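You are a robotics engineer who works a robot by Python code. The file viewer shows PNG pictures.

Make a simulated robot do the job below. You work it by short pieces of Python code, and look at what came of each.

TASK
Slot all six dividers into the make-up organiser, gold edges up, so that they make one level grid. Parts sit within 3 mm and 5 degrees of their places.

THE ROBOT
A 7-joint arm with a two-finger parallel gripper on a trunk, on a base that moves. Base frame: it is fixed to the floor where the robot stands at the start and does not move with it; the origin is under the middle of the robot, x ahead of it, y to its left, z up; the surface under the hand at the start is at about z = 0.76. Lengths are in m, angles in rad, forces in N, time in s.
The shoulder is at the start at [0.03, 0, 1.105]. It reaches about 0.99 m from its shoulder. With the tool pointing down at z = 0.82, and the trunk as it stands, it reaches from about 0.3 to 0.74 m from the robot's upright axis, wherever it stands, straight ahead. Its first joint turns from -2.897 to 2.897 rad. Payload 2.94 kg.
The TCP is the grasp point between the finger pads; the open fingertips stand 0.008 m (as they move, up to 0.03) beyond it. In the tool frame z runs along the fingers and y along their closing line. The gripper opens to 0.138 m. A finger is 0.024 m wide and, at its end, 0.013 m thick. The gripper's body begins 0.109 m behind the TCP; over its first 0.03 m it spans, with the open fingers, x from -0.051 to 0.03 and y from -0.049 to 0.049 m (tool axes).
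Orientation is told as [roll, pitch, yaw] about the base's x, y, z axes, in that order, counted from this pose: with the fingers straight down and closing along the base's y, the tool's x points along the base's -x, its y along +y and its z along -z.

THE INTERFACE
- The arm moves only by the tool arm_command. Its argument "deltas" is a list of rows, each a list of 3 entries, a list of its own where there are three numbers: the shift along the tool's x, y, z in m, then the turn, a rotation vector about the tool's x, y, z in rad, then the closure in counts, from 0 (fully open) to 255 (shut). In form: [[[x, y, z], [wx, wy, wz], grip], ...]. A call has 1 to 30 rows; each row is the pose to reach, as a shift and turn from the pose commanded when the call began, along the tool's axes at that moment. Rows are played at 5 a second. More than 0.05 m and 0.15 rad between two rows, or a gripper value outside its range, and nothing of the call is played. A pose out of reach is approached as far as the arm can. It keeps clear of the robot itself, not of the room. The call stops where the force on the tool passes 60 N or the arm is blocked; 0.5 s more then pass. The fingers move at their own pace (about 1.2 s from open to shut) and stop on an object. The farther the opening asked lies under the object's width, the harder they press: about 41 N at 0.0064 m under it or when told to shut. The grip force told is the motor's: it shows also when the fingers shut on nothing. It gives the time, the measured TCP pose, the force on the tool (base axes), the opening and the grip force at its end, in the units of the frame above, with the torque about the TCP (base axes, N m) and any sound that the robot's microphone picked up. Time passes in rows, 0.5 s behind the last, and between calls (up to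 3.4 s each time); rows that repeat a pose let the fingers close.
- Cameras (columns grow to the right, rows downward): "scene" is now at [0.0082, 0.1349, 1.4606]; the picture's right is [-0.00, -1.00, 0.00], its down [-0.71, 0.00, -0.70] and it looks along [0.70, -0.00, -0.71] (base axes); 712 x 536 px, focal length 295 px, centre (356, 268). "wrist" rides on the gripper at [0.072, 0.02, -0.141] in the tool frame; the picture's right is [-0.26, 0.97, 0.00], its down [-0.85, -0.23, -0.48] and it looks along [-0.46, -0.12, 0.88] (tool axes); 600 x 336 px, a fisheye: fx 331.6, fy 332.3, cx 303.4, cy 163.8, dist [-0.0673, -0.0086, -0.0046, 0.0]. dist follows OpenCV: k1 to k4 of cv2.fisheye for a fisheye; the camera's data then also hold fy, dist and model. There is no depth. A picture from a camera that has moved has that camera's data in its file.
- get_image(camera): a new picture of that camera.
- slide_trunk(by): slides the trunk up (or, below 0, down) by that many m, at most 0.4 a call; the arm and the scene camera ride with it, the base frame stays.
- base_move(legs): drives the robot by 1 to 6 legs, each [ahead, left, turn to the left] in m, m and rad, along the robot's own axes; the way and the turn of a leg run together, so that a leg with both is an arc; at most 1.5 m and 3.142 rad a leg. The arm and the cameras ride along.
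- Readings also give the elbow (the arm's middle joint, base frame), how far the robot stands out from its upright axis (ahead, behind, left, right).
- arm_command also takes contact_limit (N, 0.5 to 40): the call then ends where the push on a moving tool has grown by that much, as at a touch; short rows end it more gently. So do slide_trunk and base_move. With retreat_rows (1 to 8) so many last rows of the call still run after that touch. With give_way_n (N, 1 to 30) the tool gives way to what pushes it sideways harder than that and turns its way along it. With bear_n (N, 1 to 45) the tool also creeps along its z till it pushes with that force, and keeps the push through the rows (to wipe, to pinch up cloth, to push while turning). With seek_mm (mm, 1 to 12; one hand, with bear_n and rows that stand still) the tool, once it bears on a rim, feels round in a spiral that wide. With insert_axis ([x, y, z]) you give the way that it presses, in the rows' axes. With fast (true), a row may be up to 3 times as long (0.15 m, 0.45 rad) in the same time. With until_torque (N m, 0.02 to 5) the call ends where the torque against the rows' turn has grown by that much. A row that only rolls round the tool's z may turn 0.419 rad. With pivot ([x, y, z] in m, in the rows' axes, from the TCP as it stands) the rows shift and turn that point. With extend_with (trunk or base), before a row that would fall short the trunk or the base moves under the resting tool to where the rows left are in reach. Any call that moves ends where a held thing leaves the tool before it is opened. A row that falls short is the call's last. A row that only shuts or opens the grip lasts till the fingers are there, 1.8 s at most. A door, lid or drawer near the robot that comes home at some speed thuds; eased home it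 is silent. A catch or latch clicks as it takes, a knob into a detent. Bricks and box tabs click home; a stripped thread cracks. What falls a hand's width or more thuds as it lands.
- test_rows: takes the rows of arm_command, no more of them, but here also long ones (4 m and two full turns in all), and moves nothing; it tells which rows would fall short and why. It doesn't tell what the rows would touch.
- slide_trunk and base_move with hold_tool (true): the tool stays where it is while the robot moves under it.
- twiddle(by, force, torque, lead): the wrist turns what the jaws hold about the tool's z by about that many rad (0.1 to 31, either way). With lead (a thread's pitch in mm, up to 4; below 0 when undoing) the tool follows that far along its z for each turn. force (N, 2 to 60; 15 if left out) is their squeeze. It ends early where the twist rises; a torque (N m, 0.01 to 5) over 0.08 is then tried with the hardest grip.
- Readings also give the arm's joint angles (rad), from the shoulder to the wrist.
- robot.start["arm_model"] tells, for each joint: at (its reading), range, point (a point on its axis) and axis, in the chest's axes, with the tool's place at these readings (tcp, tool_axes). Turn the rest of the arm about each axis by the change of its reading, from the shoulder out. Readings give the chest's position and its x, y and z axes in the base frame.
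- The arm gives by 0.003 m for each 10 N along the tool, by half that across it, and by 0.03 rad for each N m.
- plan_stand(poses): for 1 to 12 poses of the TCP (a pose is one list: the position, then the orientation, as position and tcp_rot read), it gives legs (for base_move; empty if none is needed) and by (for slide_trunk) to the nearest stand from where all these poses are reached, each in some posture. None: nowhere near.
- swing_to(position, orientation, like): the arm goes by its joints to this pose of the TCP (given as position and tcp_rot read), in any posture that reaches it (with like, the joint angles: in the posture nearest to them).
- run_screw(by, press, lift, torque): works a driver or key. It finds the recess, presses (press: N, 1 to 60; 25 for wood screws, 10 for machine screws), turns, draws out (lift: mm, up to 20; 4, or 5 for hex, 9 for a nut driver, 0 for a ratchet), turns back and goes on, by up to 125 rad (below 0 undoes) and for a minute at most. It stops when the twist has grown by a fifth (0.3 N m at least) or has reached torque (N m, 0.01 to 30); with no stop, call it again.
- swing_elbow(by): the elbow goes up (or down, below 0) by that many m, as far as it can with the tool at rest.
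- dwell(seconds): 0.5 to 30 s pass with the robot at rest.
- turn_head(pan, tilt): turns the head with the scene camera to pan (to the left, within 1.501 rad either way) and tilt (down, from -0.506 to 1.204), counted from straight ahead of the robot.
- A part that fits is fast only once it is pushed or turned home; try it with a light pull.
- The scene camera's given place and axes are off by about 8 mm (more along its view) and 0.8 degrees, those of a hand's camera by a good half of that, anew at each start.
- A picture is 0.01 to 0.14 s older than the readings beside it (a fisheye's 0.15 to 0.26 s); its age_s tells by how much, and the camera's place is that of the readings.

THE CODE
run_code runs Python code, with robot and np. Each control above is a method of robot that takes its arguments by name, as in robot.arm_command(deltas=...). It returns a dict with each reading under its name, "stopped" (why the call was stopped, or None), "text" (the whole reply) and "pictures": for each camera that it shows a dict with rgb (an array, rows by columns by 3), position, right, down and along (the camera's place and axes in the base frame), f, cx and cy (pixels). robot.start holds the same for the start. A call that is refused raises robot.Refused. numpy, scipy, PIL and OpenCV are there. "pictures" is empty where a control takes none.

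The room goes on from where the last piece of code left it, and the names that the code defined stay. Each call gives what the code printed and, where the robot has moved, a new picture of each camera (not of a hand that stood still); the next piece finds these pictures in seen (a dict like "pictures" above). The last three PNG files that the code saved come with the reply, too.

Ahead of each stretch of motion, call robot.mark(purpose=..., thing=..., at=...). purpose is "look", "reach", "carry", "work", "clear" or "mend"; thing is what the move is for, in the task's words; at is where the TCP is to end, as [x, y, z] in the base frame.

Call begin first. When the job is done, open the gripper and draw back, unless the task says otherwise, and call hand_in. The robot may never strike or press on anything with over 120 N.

Request:
begin()

```text
The code runs in /workdir/runs/start0.
t: 0.0
position: [0.405, -0.0189, 1.009]
tcp_rot: [0.0, -0.001, 0.0]
ft_force: [0.2, -0.4, 0.1]
moment: [-0.02, 0.02, 0.01]
opening: 0.1379
finger_force: 0.1
joint angles: [0.028, 0.105, -0.024, 2.093, 0.003, 0.944, -0.054]
elbow: [0.1024, -0.0005, 1.4621]
trunk travel left (down, up): [-0.325, 0.129]
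robot x, y, heading: [0.0032, 0.0019, 0.002]
stands out: [0.456, 0.283, 0.283, 0.283]
chest position: [0.0005, -0.0002, 1.1049]
chest axes: [[1.0, 0.0, 0.0], [0.0, 1.0, 0.0], [0.0, 0.0, 1.0]]
head pan, tilt: [-0.002, 0.794]
at 0 s; pictures: scene, wrist
```

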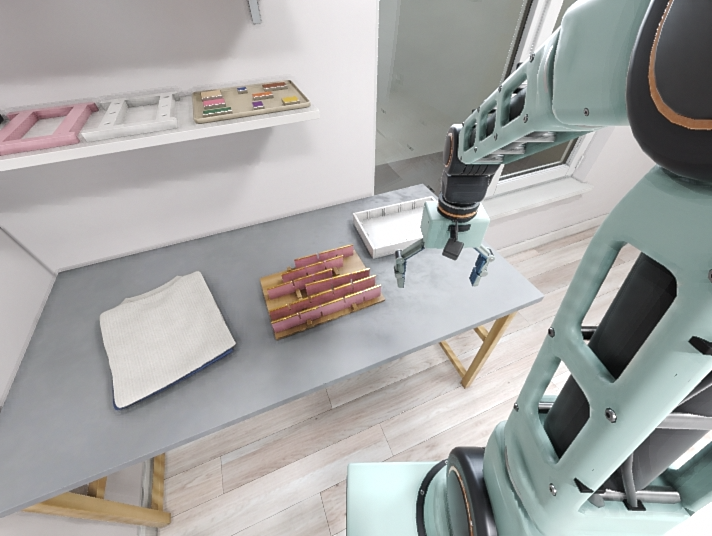

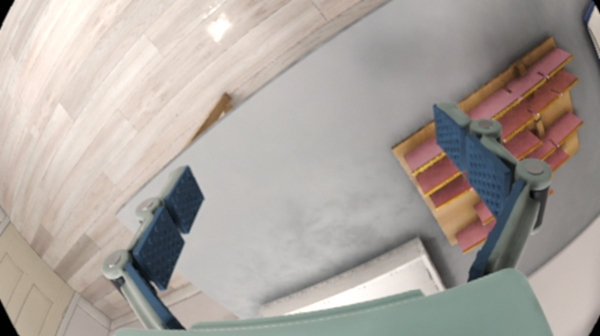

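```python
from PIL import Image
import cv2
print(robot.start.keys())
P=robot.start['pictures']
for k,v in P.items():
    print(k,{a:(b if a!='rgb' else b.shape) for a,b in v.items()})
print(robot.start['arm_model'])
def crop(img,box,s,name):
    im=Image.fromarray(img).crop(box); im=im.resize((im.width*s,im.height*s),Image.BICUBIC); im.save(name)
crop(P['scene']['rgb'],(250,225,400,350),7,'a.png')
crop(P['scene']['rgb'],(340,170,500,290),7,'b.png')
crop(P['wrist']['rgb'],(370,20,600,280),4,'c.png')
```

```text
dict_keys(['stopped', 'text', 't', 'position', 'tcp_rot', 'ft_force', 'moment', 'opening', 'finger_force', 'joint angles', 'elbow', 'trunk travel left (down, up)', 'robot x, y, heading', 'stands out', 'chest position', 'chest axes', 'head pan, tilt', 'pictures', 'arm_model'])
scene {'position': array([0.0082, 0.1349, 1.4606]), 'right': array([-0.0011, -1.    ,  0.    ]), 'down': array([-0.7135,  0.0008, -0.7007]), 'along': array([ 0.7007, -0.0008, -0.7135]), 'f': 295.3, 'cx': 356.0, 'cy': 268.0, 'age_s': 0.037, 'rgb': (536, 712, 3)}
wrist {'position': array([0.33  , 0.0019, 1.15  ]), 'right': array([ 2.609e-01,  9.654e-01, -4.000e-04]), 'down': array([ 0.8494, -0.2295,  0.4751]), 'along': array([ 0.4586, -0.1243, -0.8799]), 'f': 331.6, 'cx': 303.4, 'cy': 163.8, 'fy': 332.3, 'dist': array([-0.0673, -0.0086, -0.0046,  0.    ]), 'model': 'fisheye', 'age_s': 0.228, 'rgb': (336, 600, 3)}
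{'at': [0.02758, 0.10489, -0.02461, 2.09317, 0.00314, 0.94352, -0.05393], 'range': [[-2.86234, 2.86234], [-1.46608, 2.05949], [-2.56563, 2.56563], [0.03491, 2.56563], [-2.86234, 2.86234], [-2.00713, 2.00713], [-3.00197, 3.00197]], 'point': [[0.03, 0.0, -0.14], [0.03, 0.0, 0.0], [0.0413, -0.0003, 0.1074], [0.1016, -0.0028, 0.3544], [0.2122, -0.0087, 0.3164], [0.4047, -0.0191, 0.1767], [0.4047, -0.0191, 0.1067]], 'axis': [[0.0, 0.0, -1.0], [0.0276, 0.9996, 0.0], [0.1046, -0.0029, 0.9945], [0.0522, 0.9986, -0.0026], [0.8085, -0.0438, -0.5869], [0.054, 0.9985, 0.0], [0.0, 0.0, -1.0]], 'slides': [False, False, False, False, False, False, False], 'tcp': [0.4047, -0.0191, -0.0953], 'tool_axes': [[-1.0, 0.0001, 0.0], [0.0001, 1.0, 0.0], [0.0, 0.0, -1.0]]}
at 0 s; pictures: a.png, b.png, c.png
```

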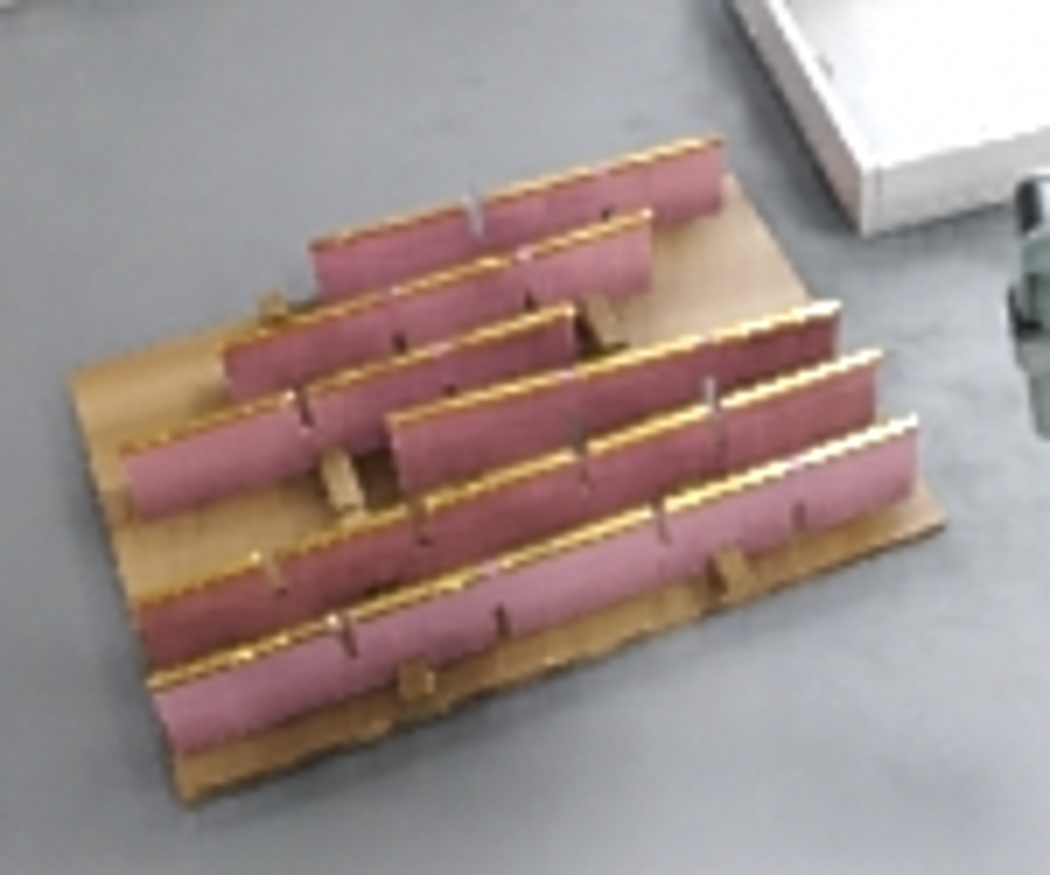

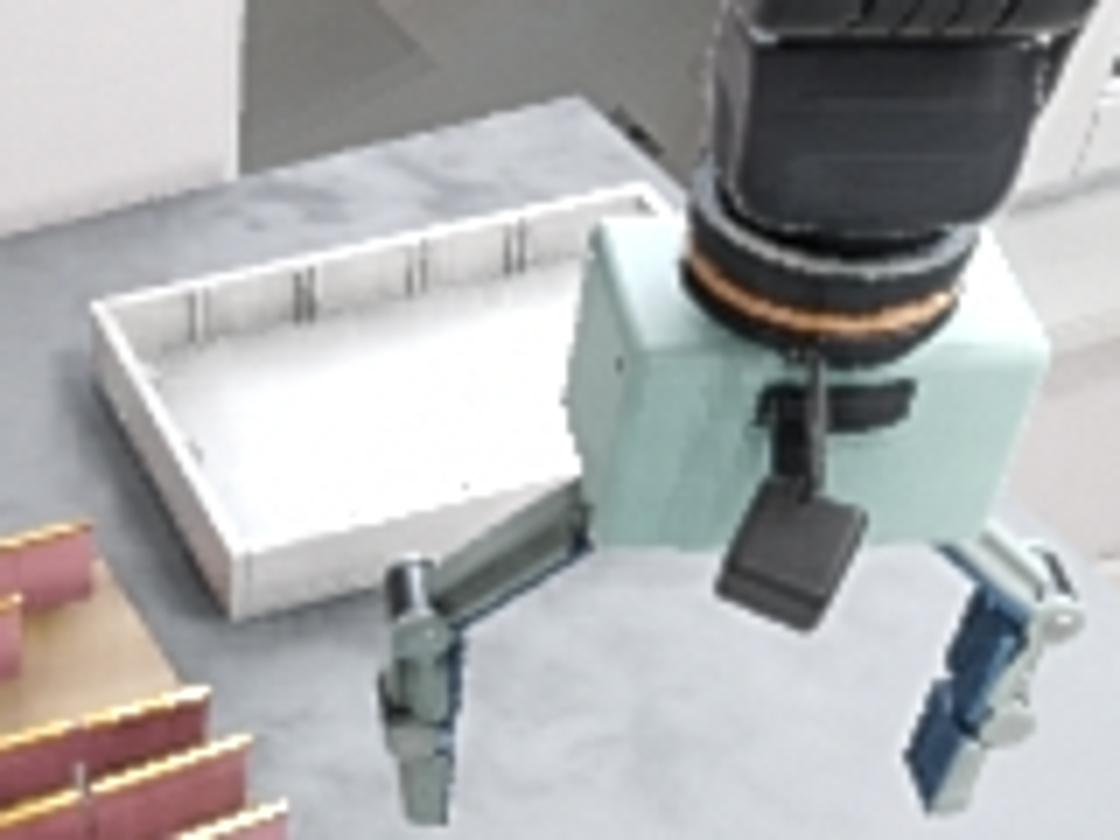

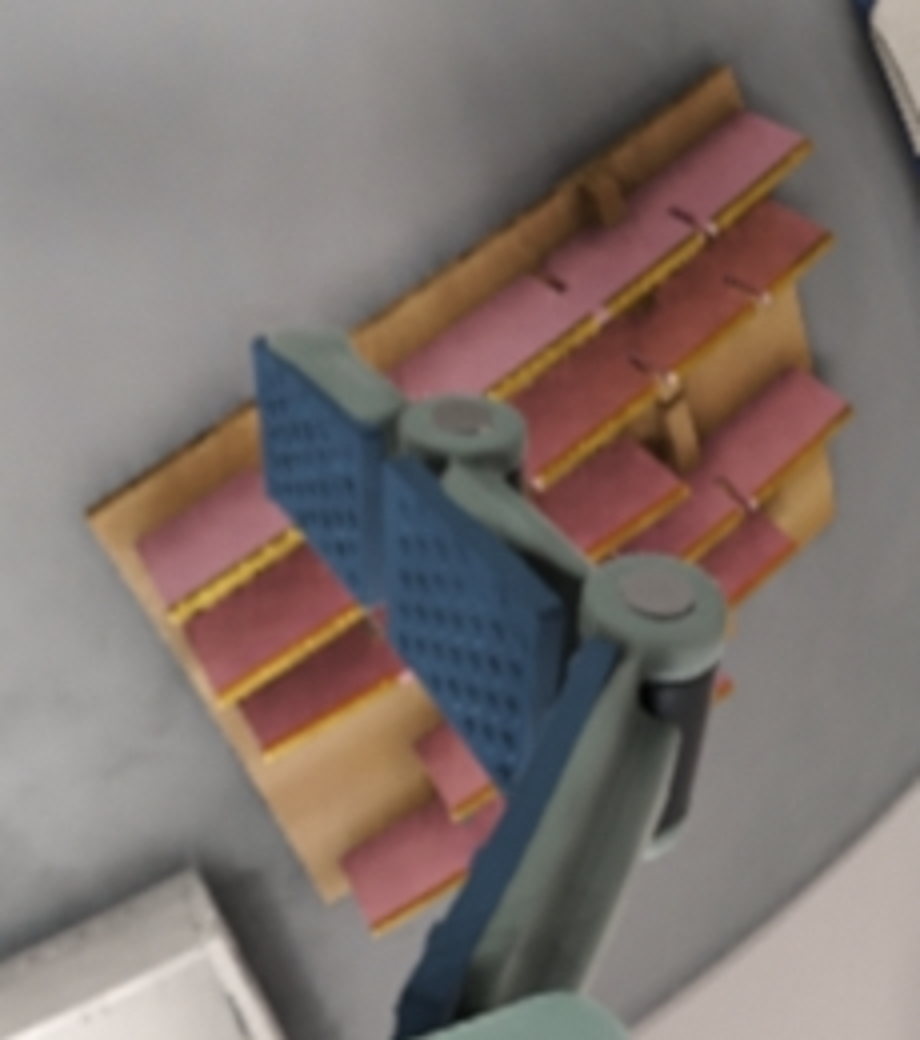

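```python
from scipy.spatial.transform import Rotation as Rot
def camR(c): return np.stack([c['right'],c['down'],c['along']],1)
def proj(c,X):
    X=np.atleast_2d(np.asarray(X,float)); d=(X-c['position'])@camR(c)
    if c.get('model')=='fisheye':
        r=np.hypot(d[:,0],d[:,1])+1e-12; th=np.arctan2(r,d[:,2]); k=c['dist']
        td=th*(1+k[0]*th**2+k[1]*th**4+k[2]*th**6+k[3]*th**8)
        return np.stack([c['f']*td*d[:,0]/r+c['cx'],c['fy']*td*d[:,1]/r+c['cy']],1)
    return np.stack([c['f']*d[:,0]/d[:,2]+c['cx'],c['f']*d[:,1]/d[:,2]+c['cy']],1)
def ray(c,uv):
    uv=np.atleast_2d(np.asarray(uv,float))
    if c.get('model')=='fisheye':
        x=(uv[:,0]-c['cx'])/c['f']; y=(uv[:,1]-c['cy'])/c['fy']; td=np.hypot(x,y)+1e-12; th=td.copy(); k=c['dist']
        for _ in range(20):
            f=th*(1+k[0]*th**2+k[1]*th**4+k[2]*th**6)-td; df=1+3*k[0]*th**2+5*k[1]*th**4+7*k[2]*th**6; th-=f/df
        d=np.stack([np.sin(th)*x/td,np.sin(th)*y/td,np.cos(th)],1)
    else:
        d=np.stack([(uv[:,0]-c['cx'])/c['f'],(uv[:,1]-c['cy'])/c['f'],np.ones(len(uv))],1)
    d=d@camR(c).T
    return d/np.linalg.norm(d,axis=1,keepdims=True)
def onz(c,uv,z):
    d=ray(c,uv); t=(z-c['position'][2])/d[:,2]; return c['position']+d*t[:,None]
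np.set_printoptions(precision=4,suppress=True,linewidth=160)
S0=P['scene'];W0=P['wrist']
def pa(x,y): return (250+x/7-0.5+0.5/7,225+y/7-0.5+0.5/7)
def pb(x,y): return (340+x/7-0.5,170+y/7-0.5)
print('rack',onz(S0,[pa(180,800),pa(945,520),pa(730,172),pa(72,378)],0.765))
for z in (0.80,0.81):
  print(z)
  for n,a,b in [('L1',(148,686),(918,417)),('L2',(138,608),(882,352)),('S1',(388,418),(840,304)),('S2',(122,455),(574,308)),('S3',(222,346),(652,213)),('S4',(310,245),(724,140))]:
    X=onz(S0,[pa(*a),pa(*b)],z); print(n,X[0],X[1],np.linalg.norm(X[0]-X[1]),np.degrees(np.arctan2(*(X[0]-X[1])[[1,0]])))
  print('box',onz(S0,[pb(92,303),pb(235,555),pb(645,182)],z))
print('box bottom',onz(S0,[pb(235,620)],0.76))
ims=[robot.get_image(camera='scene') for _ in range(8)]
print(ims[0].keys())
```

```text
rack [[0.4262 0.3501 0.765 ]
 [0.5617 0.0487 0.765 ]
 [0.7844 0.1416 0.765 ]
 [0.6444 0.4408 0.765 ]]
0.8
L1 [0.4542 0.3607 0.8   ] [0.5895 0.0607 0.8   ] 0.3291229466062939 114.27792300230647
L2 [0.4904 0.3719 0.8   ] [0.6274 0.0742 0.8   ] 0.32771383987245994 114.70642979799455
S1 [0.5892 0.2859 0.8   ] [0.6569 0.0916 0.8   ] 0.20576174008626577 109.2028107199201
S2 [0.5688 0.3946 0.8   ] [0.6545 0.2106 0.8   ] 0.20301155754984346 114.98325574205808
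S3 [0.6314 0.3639 0.8   ] [0.7167 0.1776 0.8   ] 0.20485937263246795 114.62409781954348
S4 [0.6953 0.3346 0.8   ] [0.7686 0.1442 0.8   ] 0.203979615222363 111.07248071302809
box [[ 0.9542  0.1467  0.8   ]
 [ 0.7471  0.0769  0.8   ]
 [ 1.0764 -0.1788  0.8   ]]
0.81
L1 [0.4475 0.3573 0.81  ] [0.5807 0.0618 0.81  ] 0.32414076455049157 114.27792300230645
L2 [0.4831 0.3683 0.81  ] [0.618  0.0751 0.81  ] 0.3227529885271306 114.70642979799457
S1 [0.5804 0.2836 0.81  ] [0.6471 0.0923 0.81  ] 0.20264696957330383 109.20281071992011
S2 [0.5603 0.3907 0.81  ] [0.6447 0.2095 0.81  ] 0.19993841862235565 114.9832557420581
S3 [0.6219 0.3604 0.81  ] [0.706 0.177 0.81 ] 0.20175826193563978 114.62409781954348
S4 [0.6849 0.3315 0.81  ] [0.7571 0.1441 0.81  ] 0.20089182207639925 111.07248071302804
box [[ 0.9399  0.1465  0.81  ]
 [ 0.7359  0.0778  0.81  ]
 [ 1.0603 -0.1741  0.81  ]]
box bottom [[0.744  0.0754 0.76  ]]
dict_keys(['stopped', 'text', 'taken', 'pictures'])
at 0 s; pictures: none, as the robot has not moved
```

```python
A=np.mean([i['pictures']['scene']['rgb'].astype(float) for i in ims],0).astype(np.uint8)
crop(A,(250,225,400,350),8,'a.png')
crop(A,(330,160,560,400),4,'b.png')
print('table',onz(S0,[(543,297),(0,515),(250,415),(422,184),(58,272)],0.76))
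print('leg',onz(S0,[(467,387),(438,342),(165,525)],0.0))
print('shelf edge',[ray(S0,p) for p in [(319,110),(0,160)]])
```

```text
table [[ 0.5723 -0.4329  0.76  ]
 [ 0.0649  0.7847  0.76  ]
 [ 0.2363  0.3714  0.76  ]
 [ 1.2392 -0.171   0.76  ]
 [ 0.6789  1.112   0.76  ]]
leg [[ 0.6136 -0.4171  0.    ]
 [ 0.8651 -0.3223  0.    ]
 [ 0.097   0.8487  0.    ]]
shelf edge [array([[ 0.9488,  0.1087, -0.2967]]), array([[ 0.5987,  0.7488, -0.2843]])]
at 0 s; pictures: a.png, b.png
```

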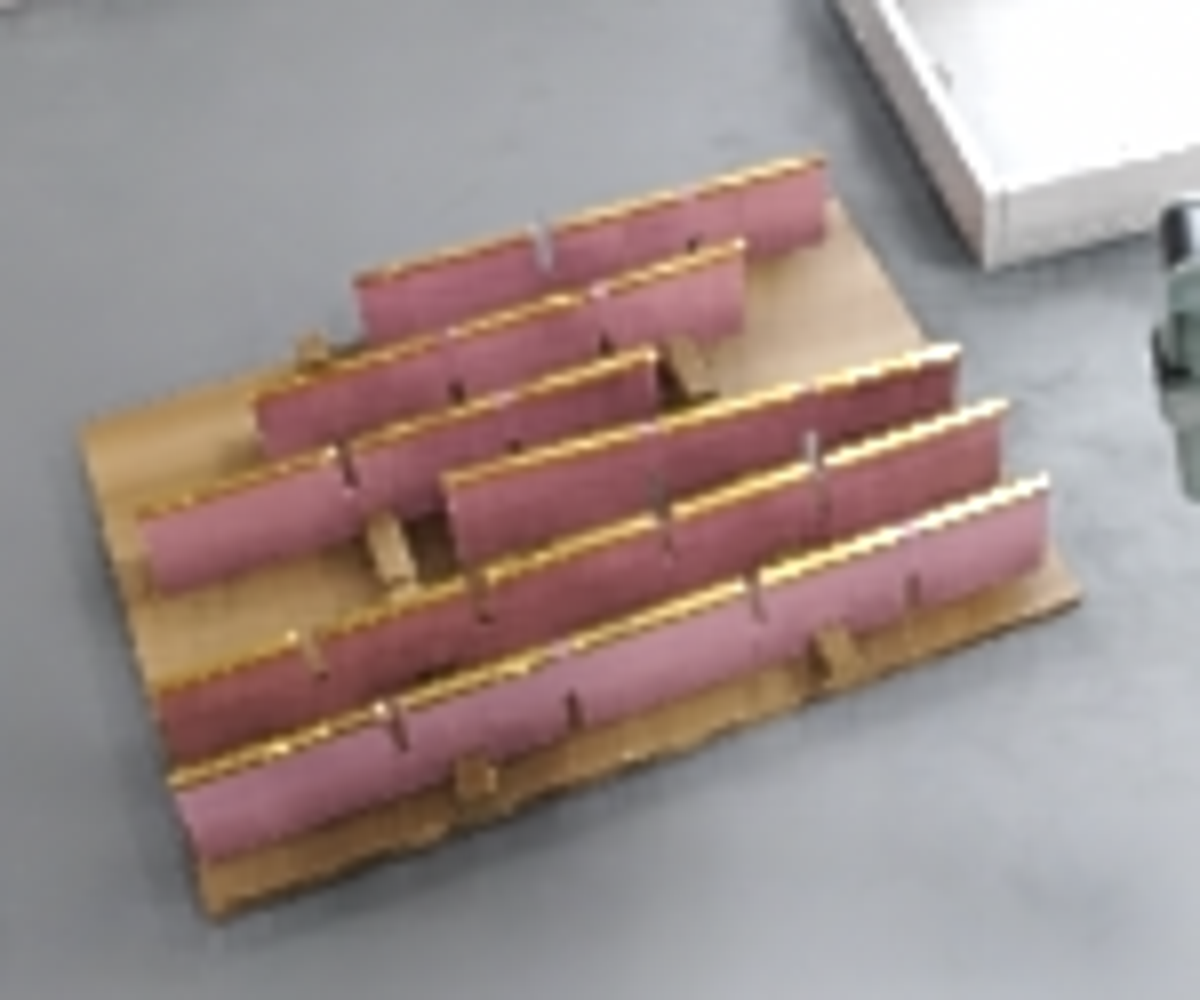

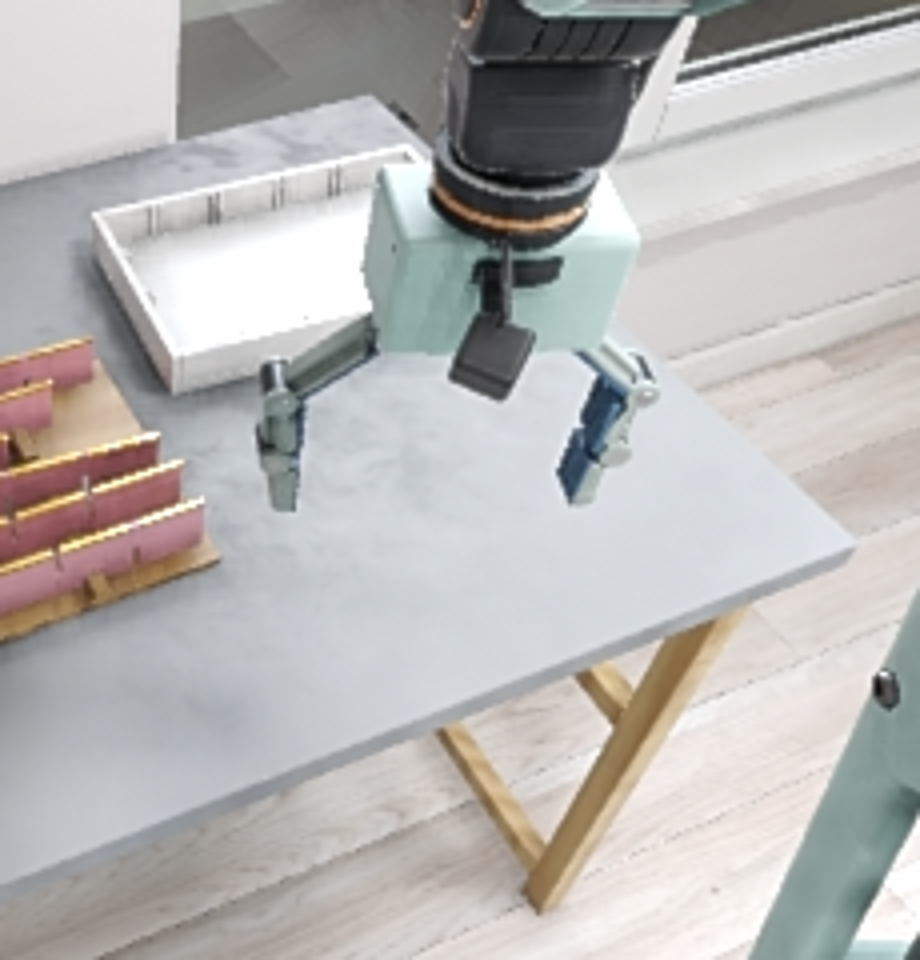

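```python
d2r=np.pi/180
bc=np.array([0.912,-0.051]); by=19.5*d2r; bn=np.array([np.cos(by),np.sin(by)]); bl=np.array([-np.sin(by),np.cos(by)])
poses=[]
for s in (-0.035,0.035): poses.append([*(bc+s*bn),0.80,0,0,-70.5*d2r])
for s in (-0.1,0.1): poses.append([*(bc+s*bl),0.80,0,0,19.5*d2r])
for p in [(0.52,0.21),(0.73,0.24),(0.61,0.30)]: poses.append([*p,0.80,0,0,-66*d2r])
r=robot.plan_stand(poses=poses); print(r)
r=robot.plan_stand(poses=poses[:2]); print(r)
r=robot.plan_stand(poses=poses[4:]); print(r)
crop(A,(330,400,712,536),3,'b.png')
```

```text
{'stopped': None, 'text': 'legs: [[0.3, -0.15, 0.0], [0.0, 0.0, 0.262]]\nby: 0.0', 'legs': [[0.3, -0.15, 0.0], [0.0, 0.0, 0.262]], 'by': 0.0, 'pictures': {}}
{'stopped': None, 'text': 'legs: [[0.375, -0.075, 0.0]]\nby: -0.3', 'legs': [[0.375, -0.075, 0.0]], 'by': -0.3, 'pictures': {}}
{'stopped': None, 'text': 'legs: [[0.15, 0.075, 0.0]]\nby: 0.0', 'legs': [[0.15, 0.075, 0.0]], 'by': 0.0, 'pictures': {}}
at 0 s; pictures: scene, wrist, b.png
```

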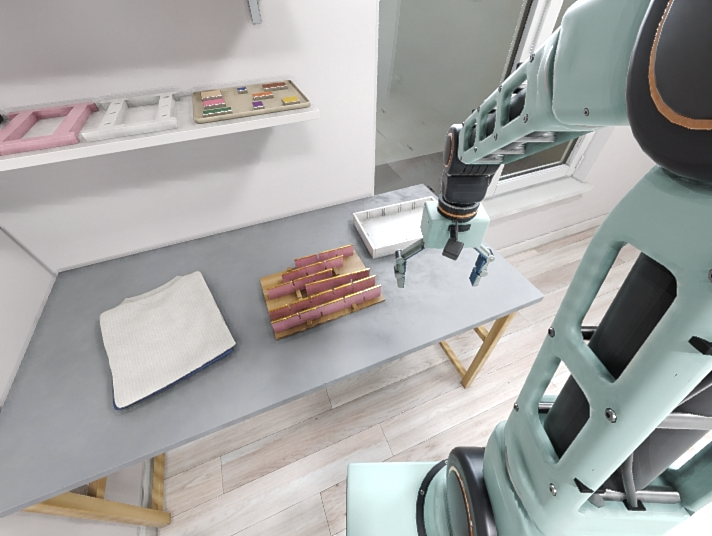

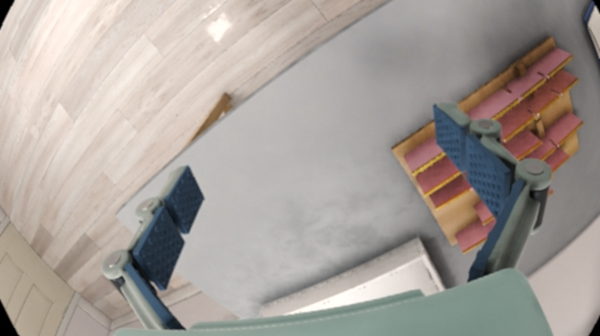

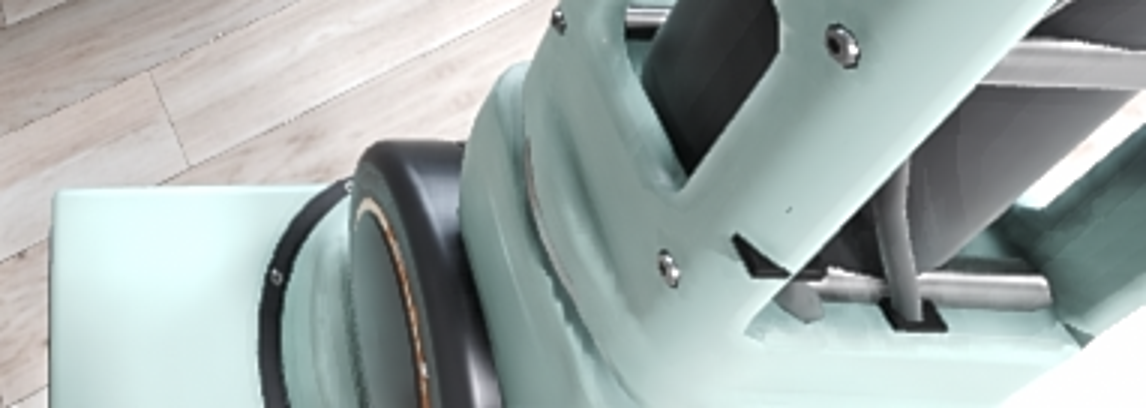

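```python
robot.mark(purpose='look',thing='table edge and make-up organiser',at=[0.405,-0.019,1.009])
r=robot.turn_head(pan=0.0,tilt=1.05); print(r['text'])
```

```text
t: 1.2
position: [0.405, -0.0189, 1.009]
tcp_rot: [0.0, -0.001, 0.0]
ft_force: [-0.9, 0.8, 0.0]
moment: [0.03, 0.05, -0.01]
opening: 0.1379
finger_force: 0.0
joint angles: [0.028, 0.105, -0.024, 2.093, 0.003, 0.944, -0.054]
elbow: [0.1024, -0.0005, 1.4621]
trunk travel left (down, up): [-0.325, 0.129]
robot x, y, heading: [0.0032, 0.0019, 0.002]
stands out: [0.456, 0.283, 0.283, 0.283]
chest position: [0.0005, -0.0002, 1.1049]
chest axes: [[1.0, 0.0, 0.0], [0.0, 1.0, 0.0], [0.0, 0.0, 1.0]]
head pan, tilt: [-0.002, 1.052]
at 1 s; pictures: scene, wrist
```

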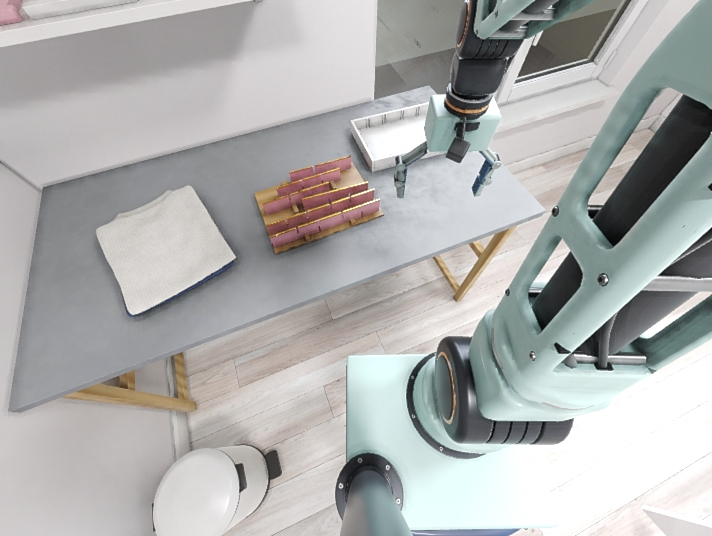

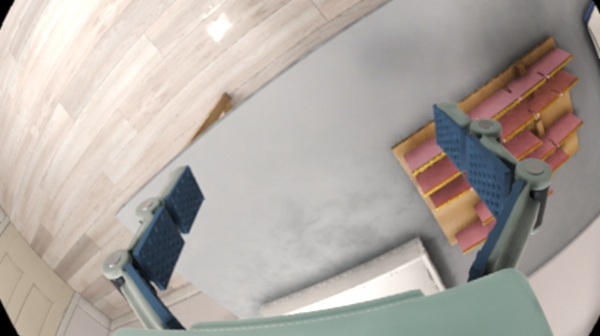

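```python
S1=seen['scene']
th=22.6*d2r-0.002
V=np.array([[np.sin(th),-(1-np.cos(th))],[1-np.cos(th),np.sin(th)]])/th
al=np.linalg.solve(V,np.array([0.2817-0.003,-0.2076-0.002])); print(al)
robot.mark(purpose='reach',thing='dividers and make-up organiser',at=[0.66,-0.07,1.009])
r=robot.base_move(legs=[[float(al[0]),float(al[1]),float(th)]]); print(r['text'])
```

```text
[ 0.234  -0.2616]
t: 4.1
position: [0.6642, -0.0694, 1.01]
tcp_rot: [0.001, -0.001, 0.398]
ft_force: [0.3, 0.4, 0.4]
moment: [0.01, -0.02, -0.01]
opening: 0.1379
finger_force: 0.1
joint angles: [0.028, 0.105, -0.024, 2.093, 0.003, 0.944, -0.054]
elbow: [0.3792, -0.1702, 1.4603]
trunk travel left (down, up): [-0.325, 0.129]
robot x, y, heading: [0.2824, -0.2062, 0.398]
stands out: [0.456, 0.283, 0.283, 0.283]
chest position: [0.2839, -0.2083, 1.106]
chest axes: [[0.9218, 0.3876, 0.0001], [-0.3876, 0.9218, -0.0002], [-0.0002, 0.0001, 1.0]]
head pan, tilt: [-0.002, 1.052]
at 4 s; pictures: scene, wrist
```

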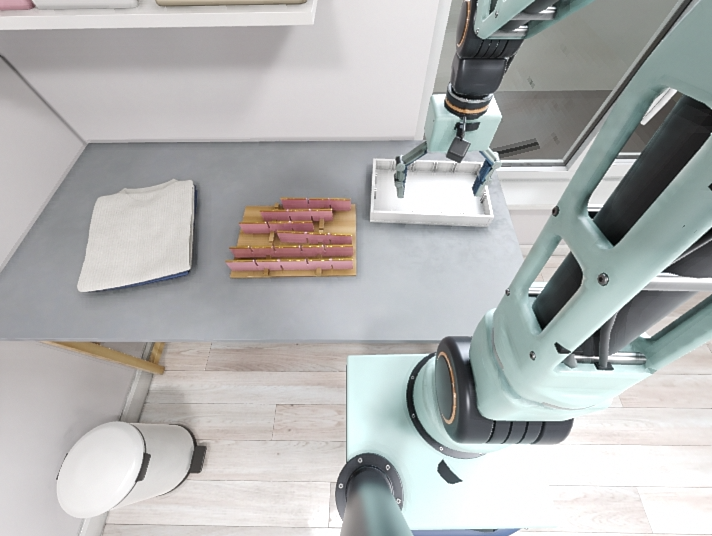

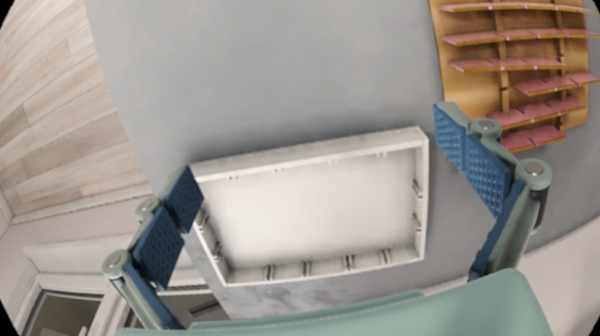

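```python
def grab(cam,n=6):
    L=[robot.get_image(camera=cam)['pictures'][cam] for _ in range(n)]
    c=dict(L[-1]); c['rgb']=np.mean([l['rgb'].astype(np.float32) for l in L],0).round().astype(np.uint8); return c
S2=grab('scene'); W2=grab('wrist'); R2=r
crop(S2['rgb'],(220,185,370,285),8,'a.png')
crop(W2['rgb'],(175,110,445,300),5,'b.png')
crop(W2['rgb'],(420,0,600,165),7,'c.png')
print({k:v for k,v in W2.items() if k!='rgb'})
```

```text
{'position': array([ 0.5879, -0.0788,  1.1502]), 'right': array([-0.1315,  0.9913, -0.0002]), 'down': array([0.8725, 0.1158, 0.4747]), 'along': array([ 0.4705,  0.0623, -0.8801]), 'f': 331.6, 'cx': 303.4, 'cy': 163.8, 'fy': 332.3, 'dist': array([-0.0673, -0.0086, -0.0046,  0.    ]), 'model': 'fisheye', 'age_s': 0.229}
at 4 s; pictures: a.png, b.png, c.png
```

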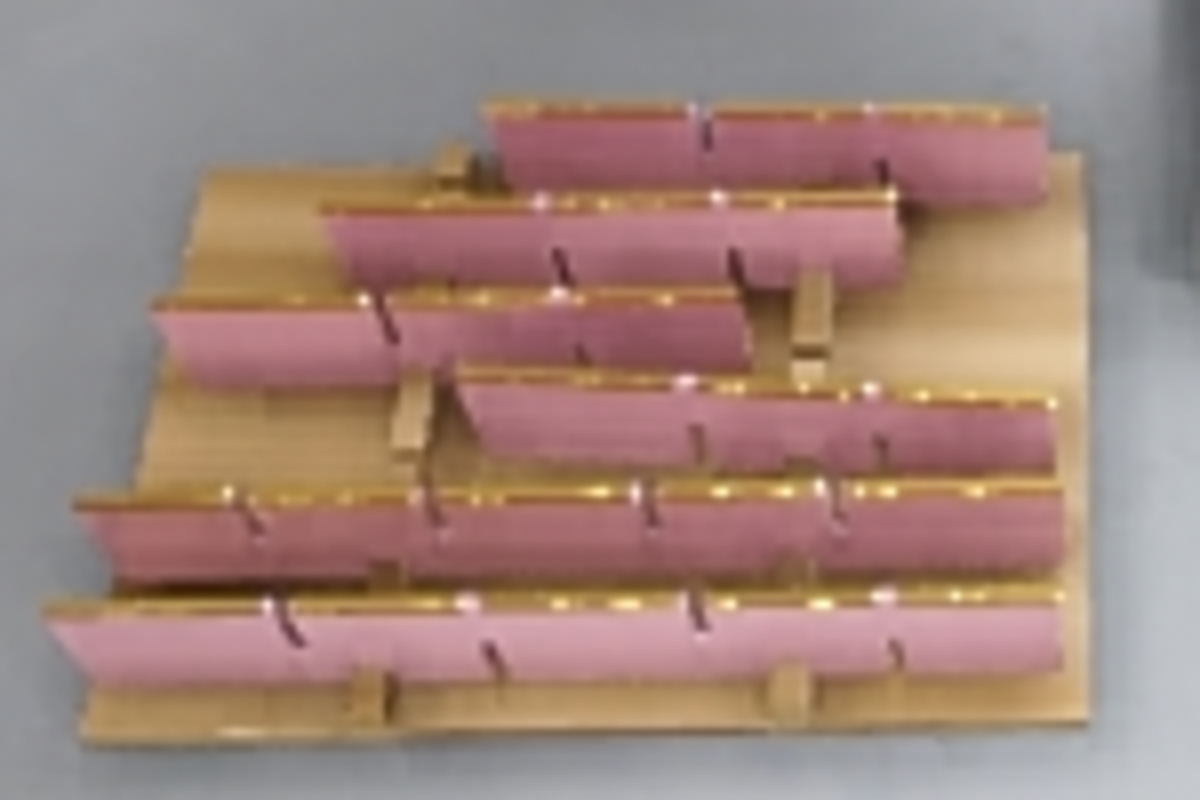

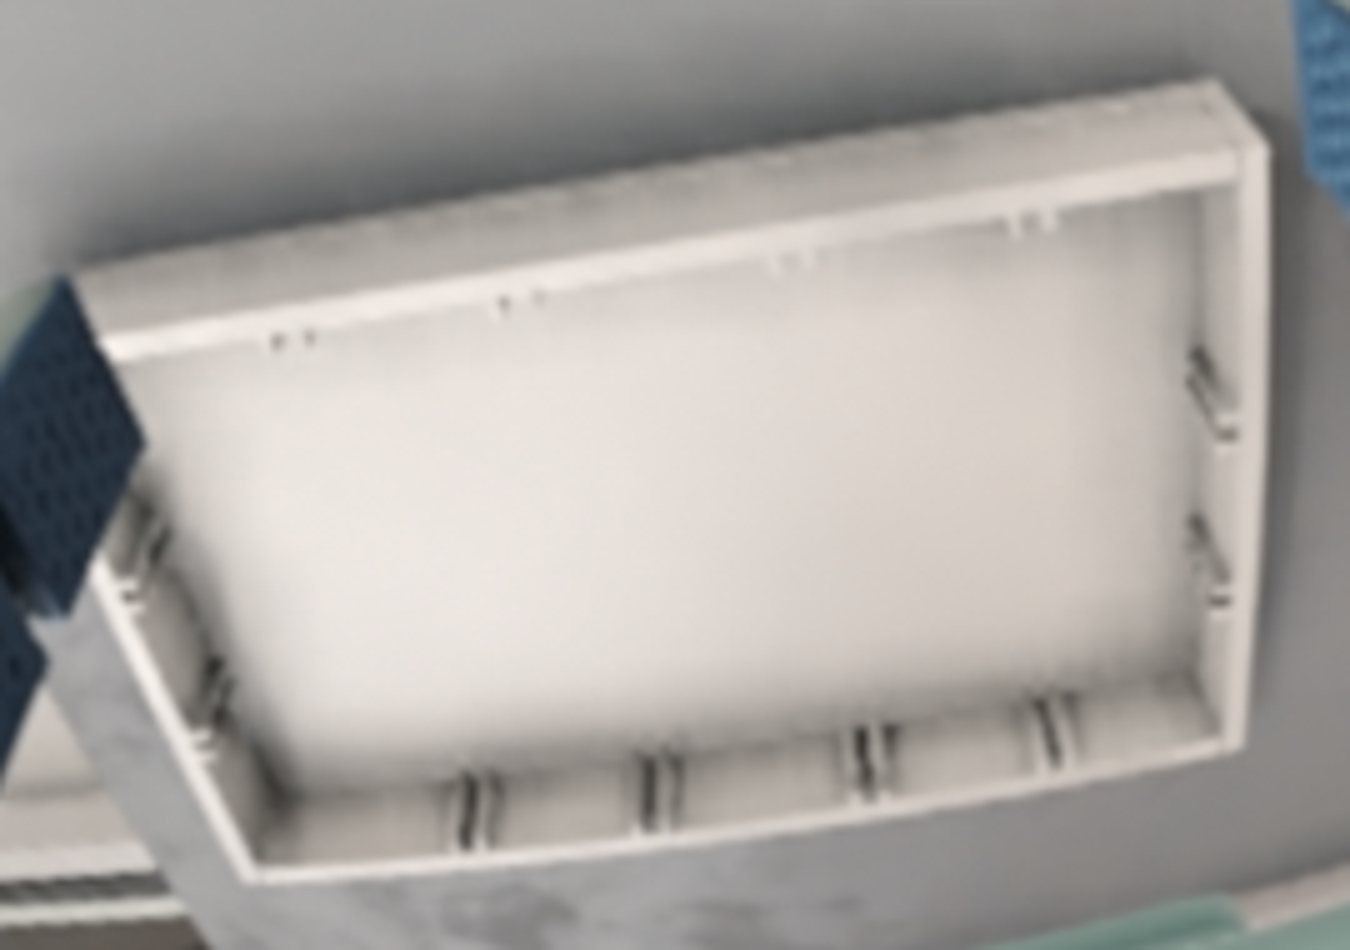

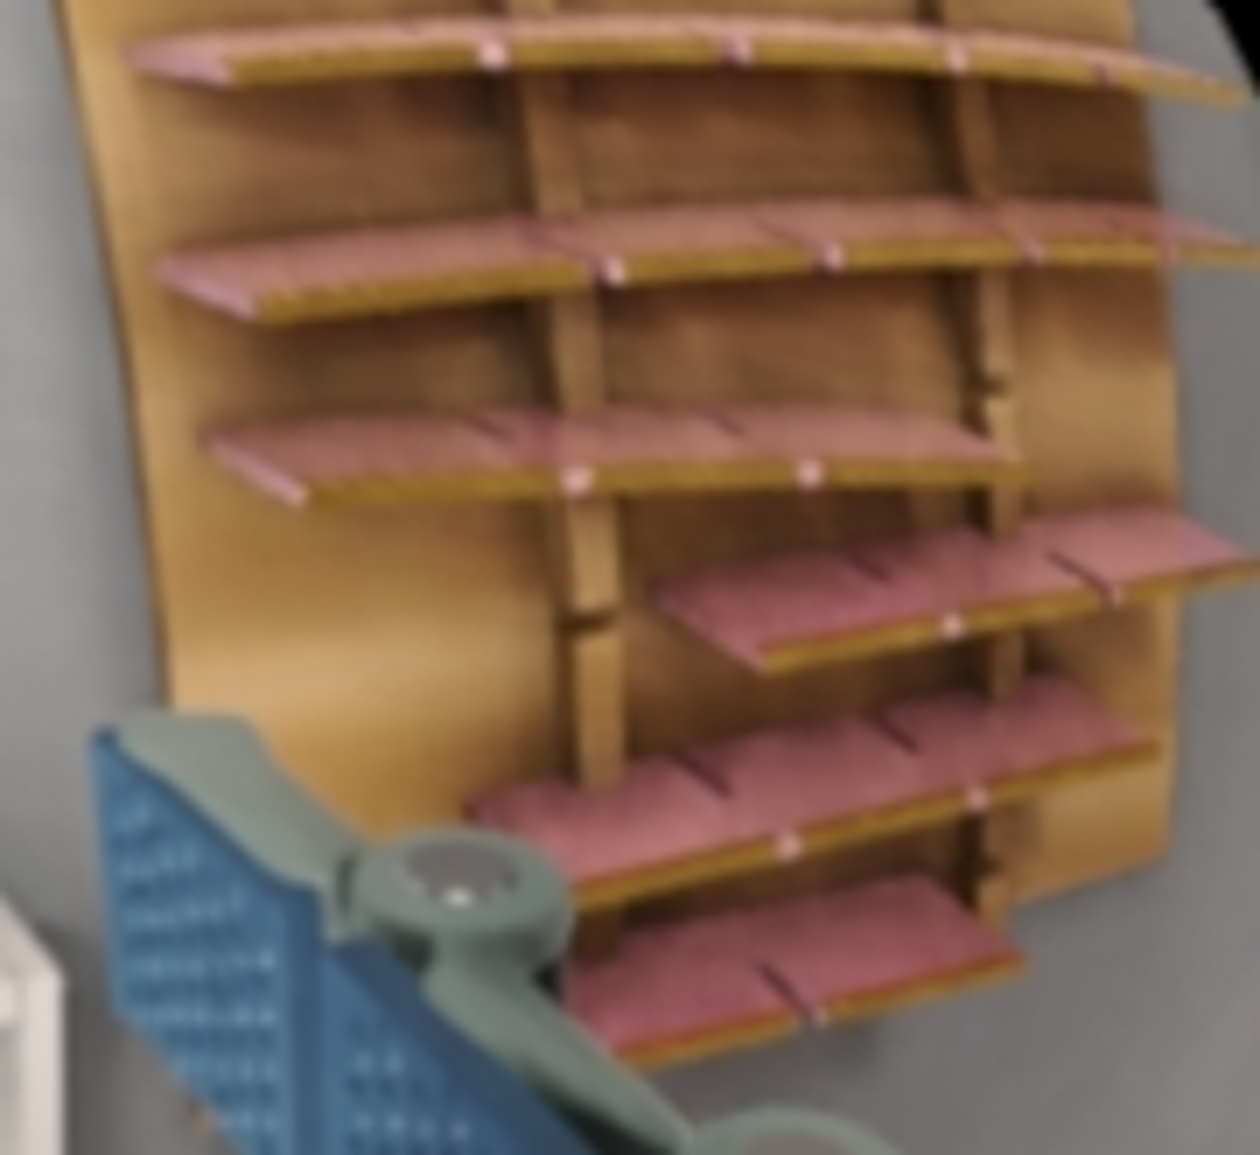

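```python
H=0.398
RH=Rot.from_euler('z',H).as_matrix(); O=np.array([0.2839,-0.2083,0])
def T(X): return (np.asarray(X)-O)@RH      # base -> stand frame (n,l,z)
def Ti(X): return np.asarray(X)@RH.T+O
def px(box,s): return lambda x,y:(box[0]+(x+.5)/s-.5,box[1]+(y+.5)/s-.5)
def tri(obs):
    Am=np.zeros((3,3));b=np.zeros(3)
    for c,uv in obs:
        d=ray(c,uv)[0]; M=np.eye(3)-np.outer(d,d); Am+=M;b+=M@c['position']
    X=np.linalg.solve(Am,b); return X,[np.round(proj(c,X)[0]-uv,1) for c,uv in obs]
a=px((220,185),8); b=px((175,110),5); c_=px((420,0),7); a0=px((250,225),8)
for nm,o in {'L1r':[(S2,a(1063,596)),(W2,c_(228,70)),(S0,a0(1050,478))],'L2r':[(S2,a(1065,486)),(W2,c_(256,308)),(S0,a0(1008,403))],'S1r':[(S2,a(1056,402)),(W2,c_(300,492)),(S0,a0(960,347))],'S2r':[(S2,a(741,292)),(W2,c_(762,660)),(S0,a0(657,352))],'S4l':[(S2,a(483,105)),(W2,c_(1025,960)),(S0,a0(355,280))]}.items():
    X,e=tri(o); print(nm,T(X),e)
zt=0.805
D={'L1':[(42,608),(275,605),(468,602),(693,600),(884,597),(1063,596)],'L2':[(73,500),(235,497),(424,494),(643,491),(829,488),(1065,486)],
'S1':[(455,372),(685,383),(871,391),(1056,402)],'S2':[(150,303),(372,299),(559,294),(741,292)],'S3':[(318,206),(541,202),(718,198),(895,195)],'S4':[(483,105),(700,108),(872,110),(1046,112)]}
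for k,v in D.items():
    X=T(onz(S2,[a(*p) for p in v],zt)); s=np.linalg.norm(X-X[0],axis=1); print(k,X[0],X[-1],s,s[-1]-s)
for z in (0.80,0.81):
    X=T(onz(W2,[b(1270,145),b(1245,748),b(248,885)],z)); print(z,X)
    print('near',T(onz(W2,[b(1033,222),b(790,262),b(518,302),b(288,340)],z)))
    print('far',T(onz(W2,[b(1058,762),b(870,797),b(652,828),b(470,847)],z)))
    print('left',T(onz(W2,[b(1226,436),b(1218,602)],z)))
    print('right',T(onz(W2,[b(130,598),b(203,743)],z)))
crop(S2['rgb'],(360,140,510,240),8,'a.png')
```

```text
L1r [0.3614 0.1451 0.8347] [array([-0.7, -0.1]), array([-2.9, -1.9]), array([-0.5, -0.7])]
L2r [0.3989 0.1435 0.8359] [array([-0.3,  0.4]), array([-1.3, -1. ]), array([-0.4, -0.7])]
S1r [0.4296 0.1471 0.8368] [array([-0.5,  0.5]), array([-0.5,  0.2]), array([ 0.1, -0.5])]
S2r [0.4772 0.2495 0.83  ] [array([-0.2,  1. ]), array([0.3, 1.1]), array([ 0.1, -0.4])]
S4l [0.5618 0.3439 0.8254] [array([0.4, 1.2]), array([1.1, 2.1]), array([0.1, 0.1])]
L1 [0.3751 0.4643 0.805 ] [0.3792 0.1437 0.805 ] [0.     0.073  0.1335 0.2041 0.2642 0.3205] [0.3205 0.2476 0.1871 0.1164 0.0563 0.    ]
L2 [0.4158 0.4632 0.805 ] [0.4209 0.1433 0.805 ] [0.     0.052  0.1129 0.1835 0.2436 0.3199] [0.3199 0.2679 0.207  0.1364 0.0763 0.    ]
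S1 [0.4669 0.3468 0.805 ] [0.4544 0.1464 0.805 ] [0.     0.0772 0.1392 0.2007] [0.2007 0.1236 0.0615 0.    ]
S2 [0.496  0.4541 0.805 ] [0.5005 0.2539 0.805 ] [0.     0.0751 0.1384 0.2002] [0.2002 0.1252 0.0618 0.    ]
S3 [0.5386 0.404  0.805 ] [0.5434 0.2032 0.805 ] [0.     0.0775 0.1391 0.2008] [0.2008 0.1233 0.0617 0.    ]
S4 [0.5854 0.3525 0.805 ] [0.5819 0.1508 0.805 ] [0.     0.0778 0.1394 0.2017] [0.2017 0.1238 0.0622 0.    ]
0.8 [[ 0.5192  0.1089  0.8   ]
 [ 0.7283  0.0907  0.8   ]
 [ 0.7016 -0.2364  0.8   ]]
near [[ 0.5244  0.0461  0.8   ]
 [ 0.5195 -0.0137  0.8   ]
 [ 0.5128 -0.0799  0.8   ]
 [ 0.5081 -0.1393  0.8   ]]
far [[ 0.7116  0.0298  0.8   ]
 [ 0.7077 -0.0293  0.8   ]
 [ 0.7024 -0.0973  0.8   ]
 [ 0.6973 -0.1555  0.8   ]]
left [[0.6023 0.0897 0.8   ]
 [0.6615 0.0839 0.8   ]]
right [[ 0.5763 -0.218   0.8   ]
 [ 0.6351 -0.2214  0.8   ]]
0.81 [[ 0.5138  0.1059  0.81  ]
 [ 0.7169  0.0881  0.81  ]
 [ 0.691  -0.2296  0.81  ]]
near [[ 0.5188  0.0448  0.81  ]
 [ 0.5141 -0.0133  0.81  ]
 [ 0.5076 -0.0776  0.81  ]
 [ 0.503  -0.1353  0.81  ]]
far [[ 0.7007  0.029   0.81  ]
 [ 0.697  -0.0285  0.81  ]
 [ 0.6917 -0.0945  0.81  ]
 [ 0.6868 -0.151   0.81  ]]
left [[0.5946 0.0872 0.81  ]
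 [0.652  0.0816 0.81  ]]
right [[ 0.5693 -0.2117  0.81  ]
 [ 0.6264 -0.215   0.81  ]]
at 4 s; pictures: a.png
```

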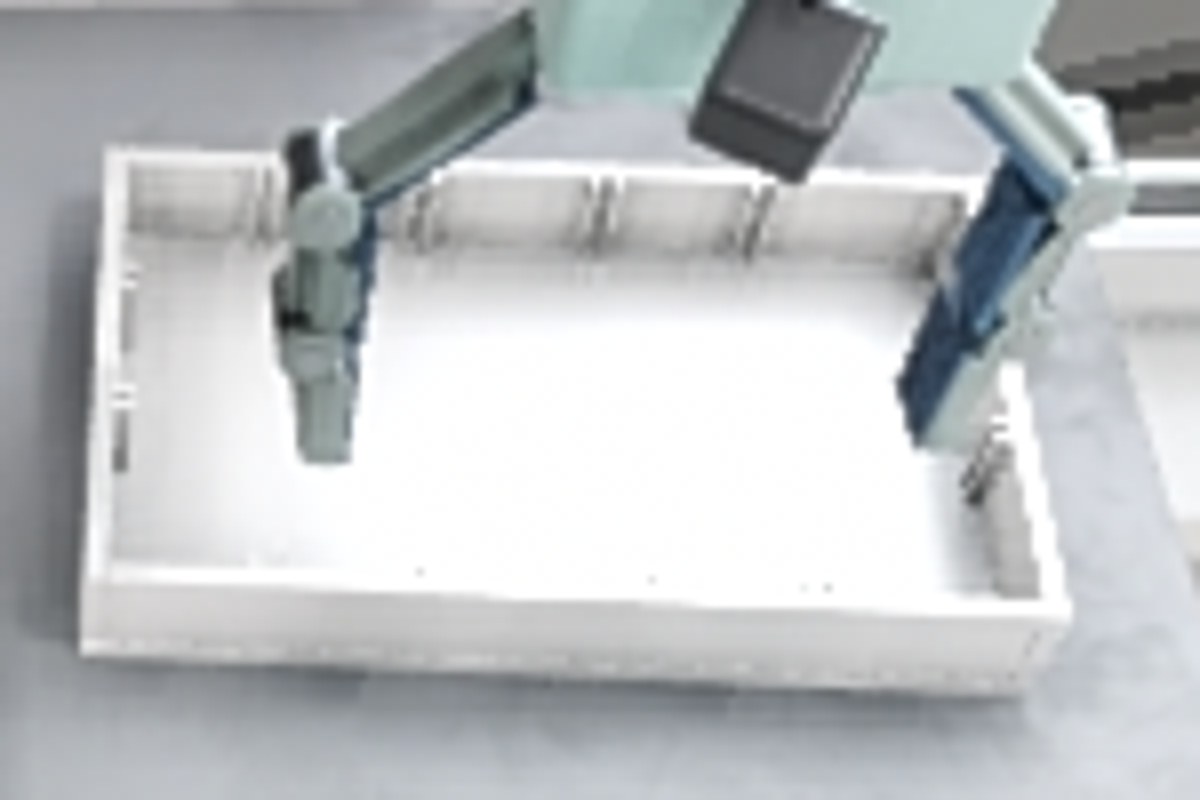

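```python
R0=np.diag([-1.,1,-1])
def Rtool(rpy): return Rot.from_euler('xyz',rpy).as_matrix()@R0
def Ry(yawdeg,roll=0,pitch=0):   # tool orientation from yaw in the stand frame; roll/pitch about the tool's own x/y
    return Rtool([0,0,H+yawdeg*d2r])@Rot.from_rotvec([roll,pitch,0]).as_matrix()
cur=dict(p=np.array(R2['position'],float),R=Rtool([0,0,H]),g=0.0)   # commanded pose (my book-keeping)
LOG=[]; VIEWS={}
def mkrows(way,v=0.04,w=0.13,hold=0,ease=True):
    # way: list of (p_base,R,grip); one flowing path through them
    from scipy.spatial.transform import Slerp
    Ps=[cur['p']]+[np.asarray(x[0],float) for x in way]; Rs=[cur['R']]+[x[1] for x in way]; Gs=[cur['g']]+[x[2] for x in way]
    seg=[max(np.linalg.norm(Ps[i+1]-Ps[i])/v,Rot.from_matrix(Rs[i].T@Rs[i+1]).magnitude()/w,1e-3) for i in range(len(way))]
    s=np.r_[0,np.cumsum(seg)]; L=s[-1]
    if ease and L>1.5:
        n=int(np.ceil(L+1.3)); st=np.ones(n); st[0]=0.5; st[-1]=0.35
        if n>3: st[-2]=0.85
        u=np.cumsum(st)/st.sum()*L
    else:
        n=max(1,int(np.ceil(L))); u=np.arange(1,n+1)/n*L
    u=np.clip(u,0,L); sl=Slerp(s,Rot.from_matrix(np.array(Rs)))
    rows=[]
    for t in u:
        p=np.array([np.interp(t,s,np.array(Ps)[:,k]) for k in range(3)]); R=sl(t).as_matrix()
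        rows.append([(cur['R'].T@(p-cur['p'])).tolist(),Rot.from_matrix(cur['R'].T@R).as_rotvec().tolist(),int(round(np.interp(t,s,Gs)))])
    return rows+[rows[-1]]*hold
def state(r):
    R=Rtool(r['tcp_rot']); e=Rot.from_matrix(RH.T@R@R0).as_euler('xyz')
    return f"stand pos {T(r['position'])} rpy(deg) {np.degrees(e).round(2)} F {np.array(r['ft_force'])@RH} M {np.array(r['moment'])@RH} open {r['opening']} gf {r['finger_force']} stop {r['stopped']} t {r['t']}"
def go(way,v=0.04,w=0.13,hold=0,ease=True,**kw):
    global last
    rows=mkrows(way,v,w,hold,ease)
    r=robot.arm_command(deltas=rows,**kw); last=r; LOG.append(r)
    if r['stopped'] is None and not any(k in kw for k in('bear_n','give_way_n')):
        cur.update(p=np.asarray(way[-1][0],float),R=way[-1][1],g=way[-1][2])
    else:
        cur.update(p=np.array(r['position'],float),R=Rtool(r['tcp_rot']),g=way[-1][2]); print(r['text'])
    print(len(rows),'rows',state(r))
    for ln in r['text'].split('\n'):
        if 'sound' in ln or 'short' in ln: print(ln)
    return r
def view(name,n=6):
    w=grab('wrist',n); s=grab('scene',3); VIEWS[name]=dict(w=w,s=s,r=last); 
    R=Rtool(last['tcp_rot']); print(name,'mount',R.T@(w['position']-last['position']),Rot.from_matrix(R.T@camR(w)).as_rotvec())
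    return w,s
last=R2; VIEWS['v2']=dict(w=W2,s=S2,r=R2)
way=[(Ti([0.41,0.17,0.965]),Ry(-50),120),(Ti([0.41,0.305,0.92]),Ry(-90),205)]
print(robot.test_rows(deltas=mkrows(way))['text'])
robot.mark(purpose='reach',thing='dark long divider',at=Ti([0.41,0.305,0.82]).tolist())
go(way[:1]); view('v3');
```

```text
every row is in reach
9 rows stand pos [0.4094 0.1696 0.9659] rpy(deg) [ -0.4   -0.11 -49.96] F [ 0.0922 -0.0388  0.1   ] M [0.   0.   0.03] open 0.0728 gf 0.1 stop None t 6.3
v3 mount [ 0.0742  0.0196 -0.14  ] [-0.3459 -0.4534  1.7952]
at 6 s; pictures: scene, wrist
```

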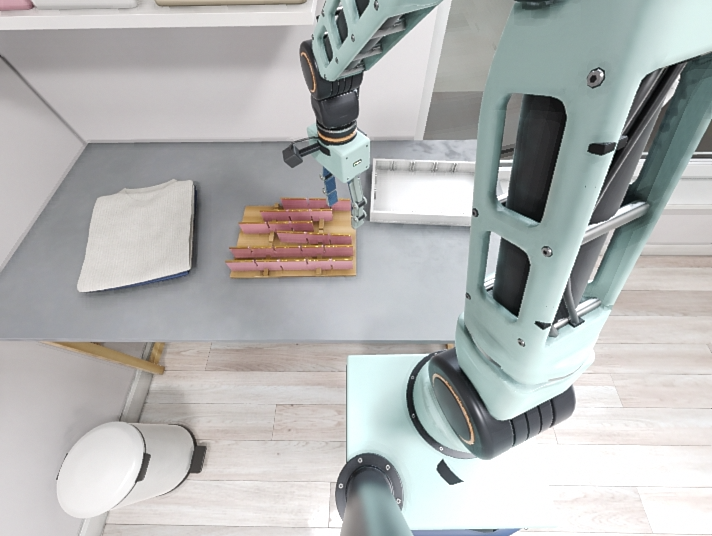

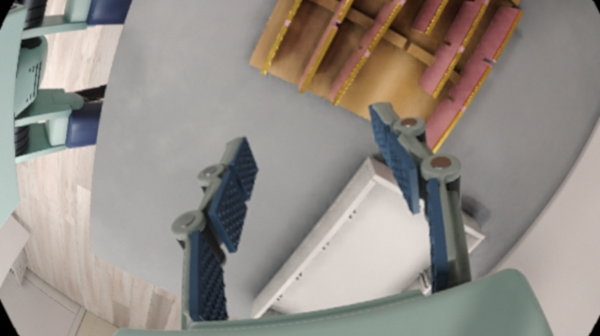

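```python
go(way[1:]); w,s=view('v4')
crop(w['rgb'],(0,0,600,336),2,'a.png'); crop(s['rgb'],(220,140,380,290),7,'b.png')
```

```text
7 rows stand pos [0.4078 0.3046 0.9205] rpy(deg) [  0.    -0.29 -89.95] F [0.0775 0.1844 0.    ] M [0.0223 0.0015 0.09  ] open 0.027 gf 0.0 stop None t 8.2
v4 mount [ 0.0742  0.0194 -0.1409] [-0.3474 -0.4546  1.7932]
at 8 s; pictures: scene, wrist, a.png, b.png
```

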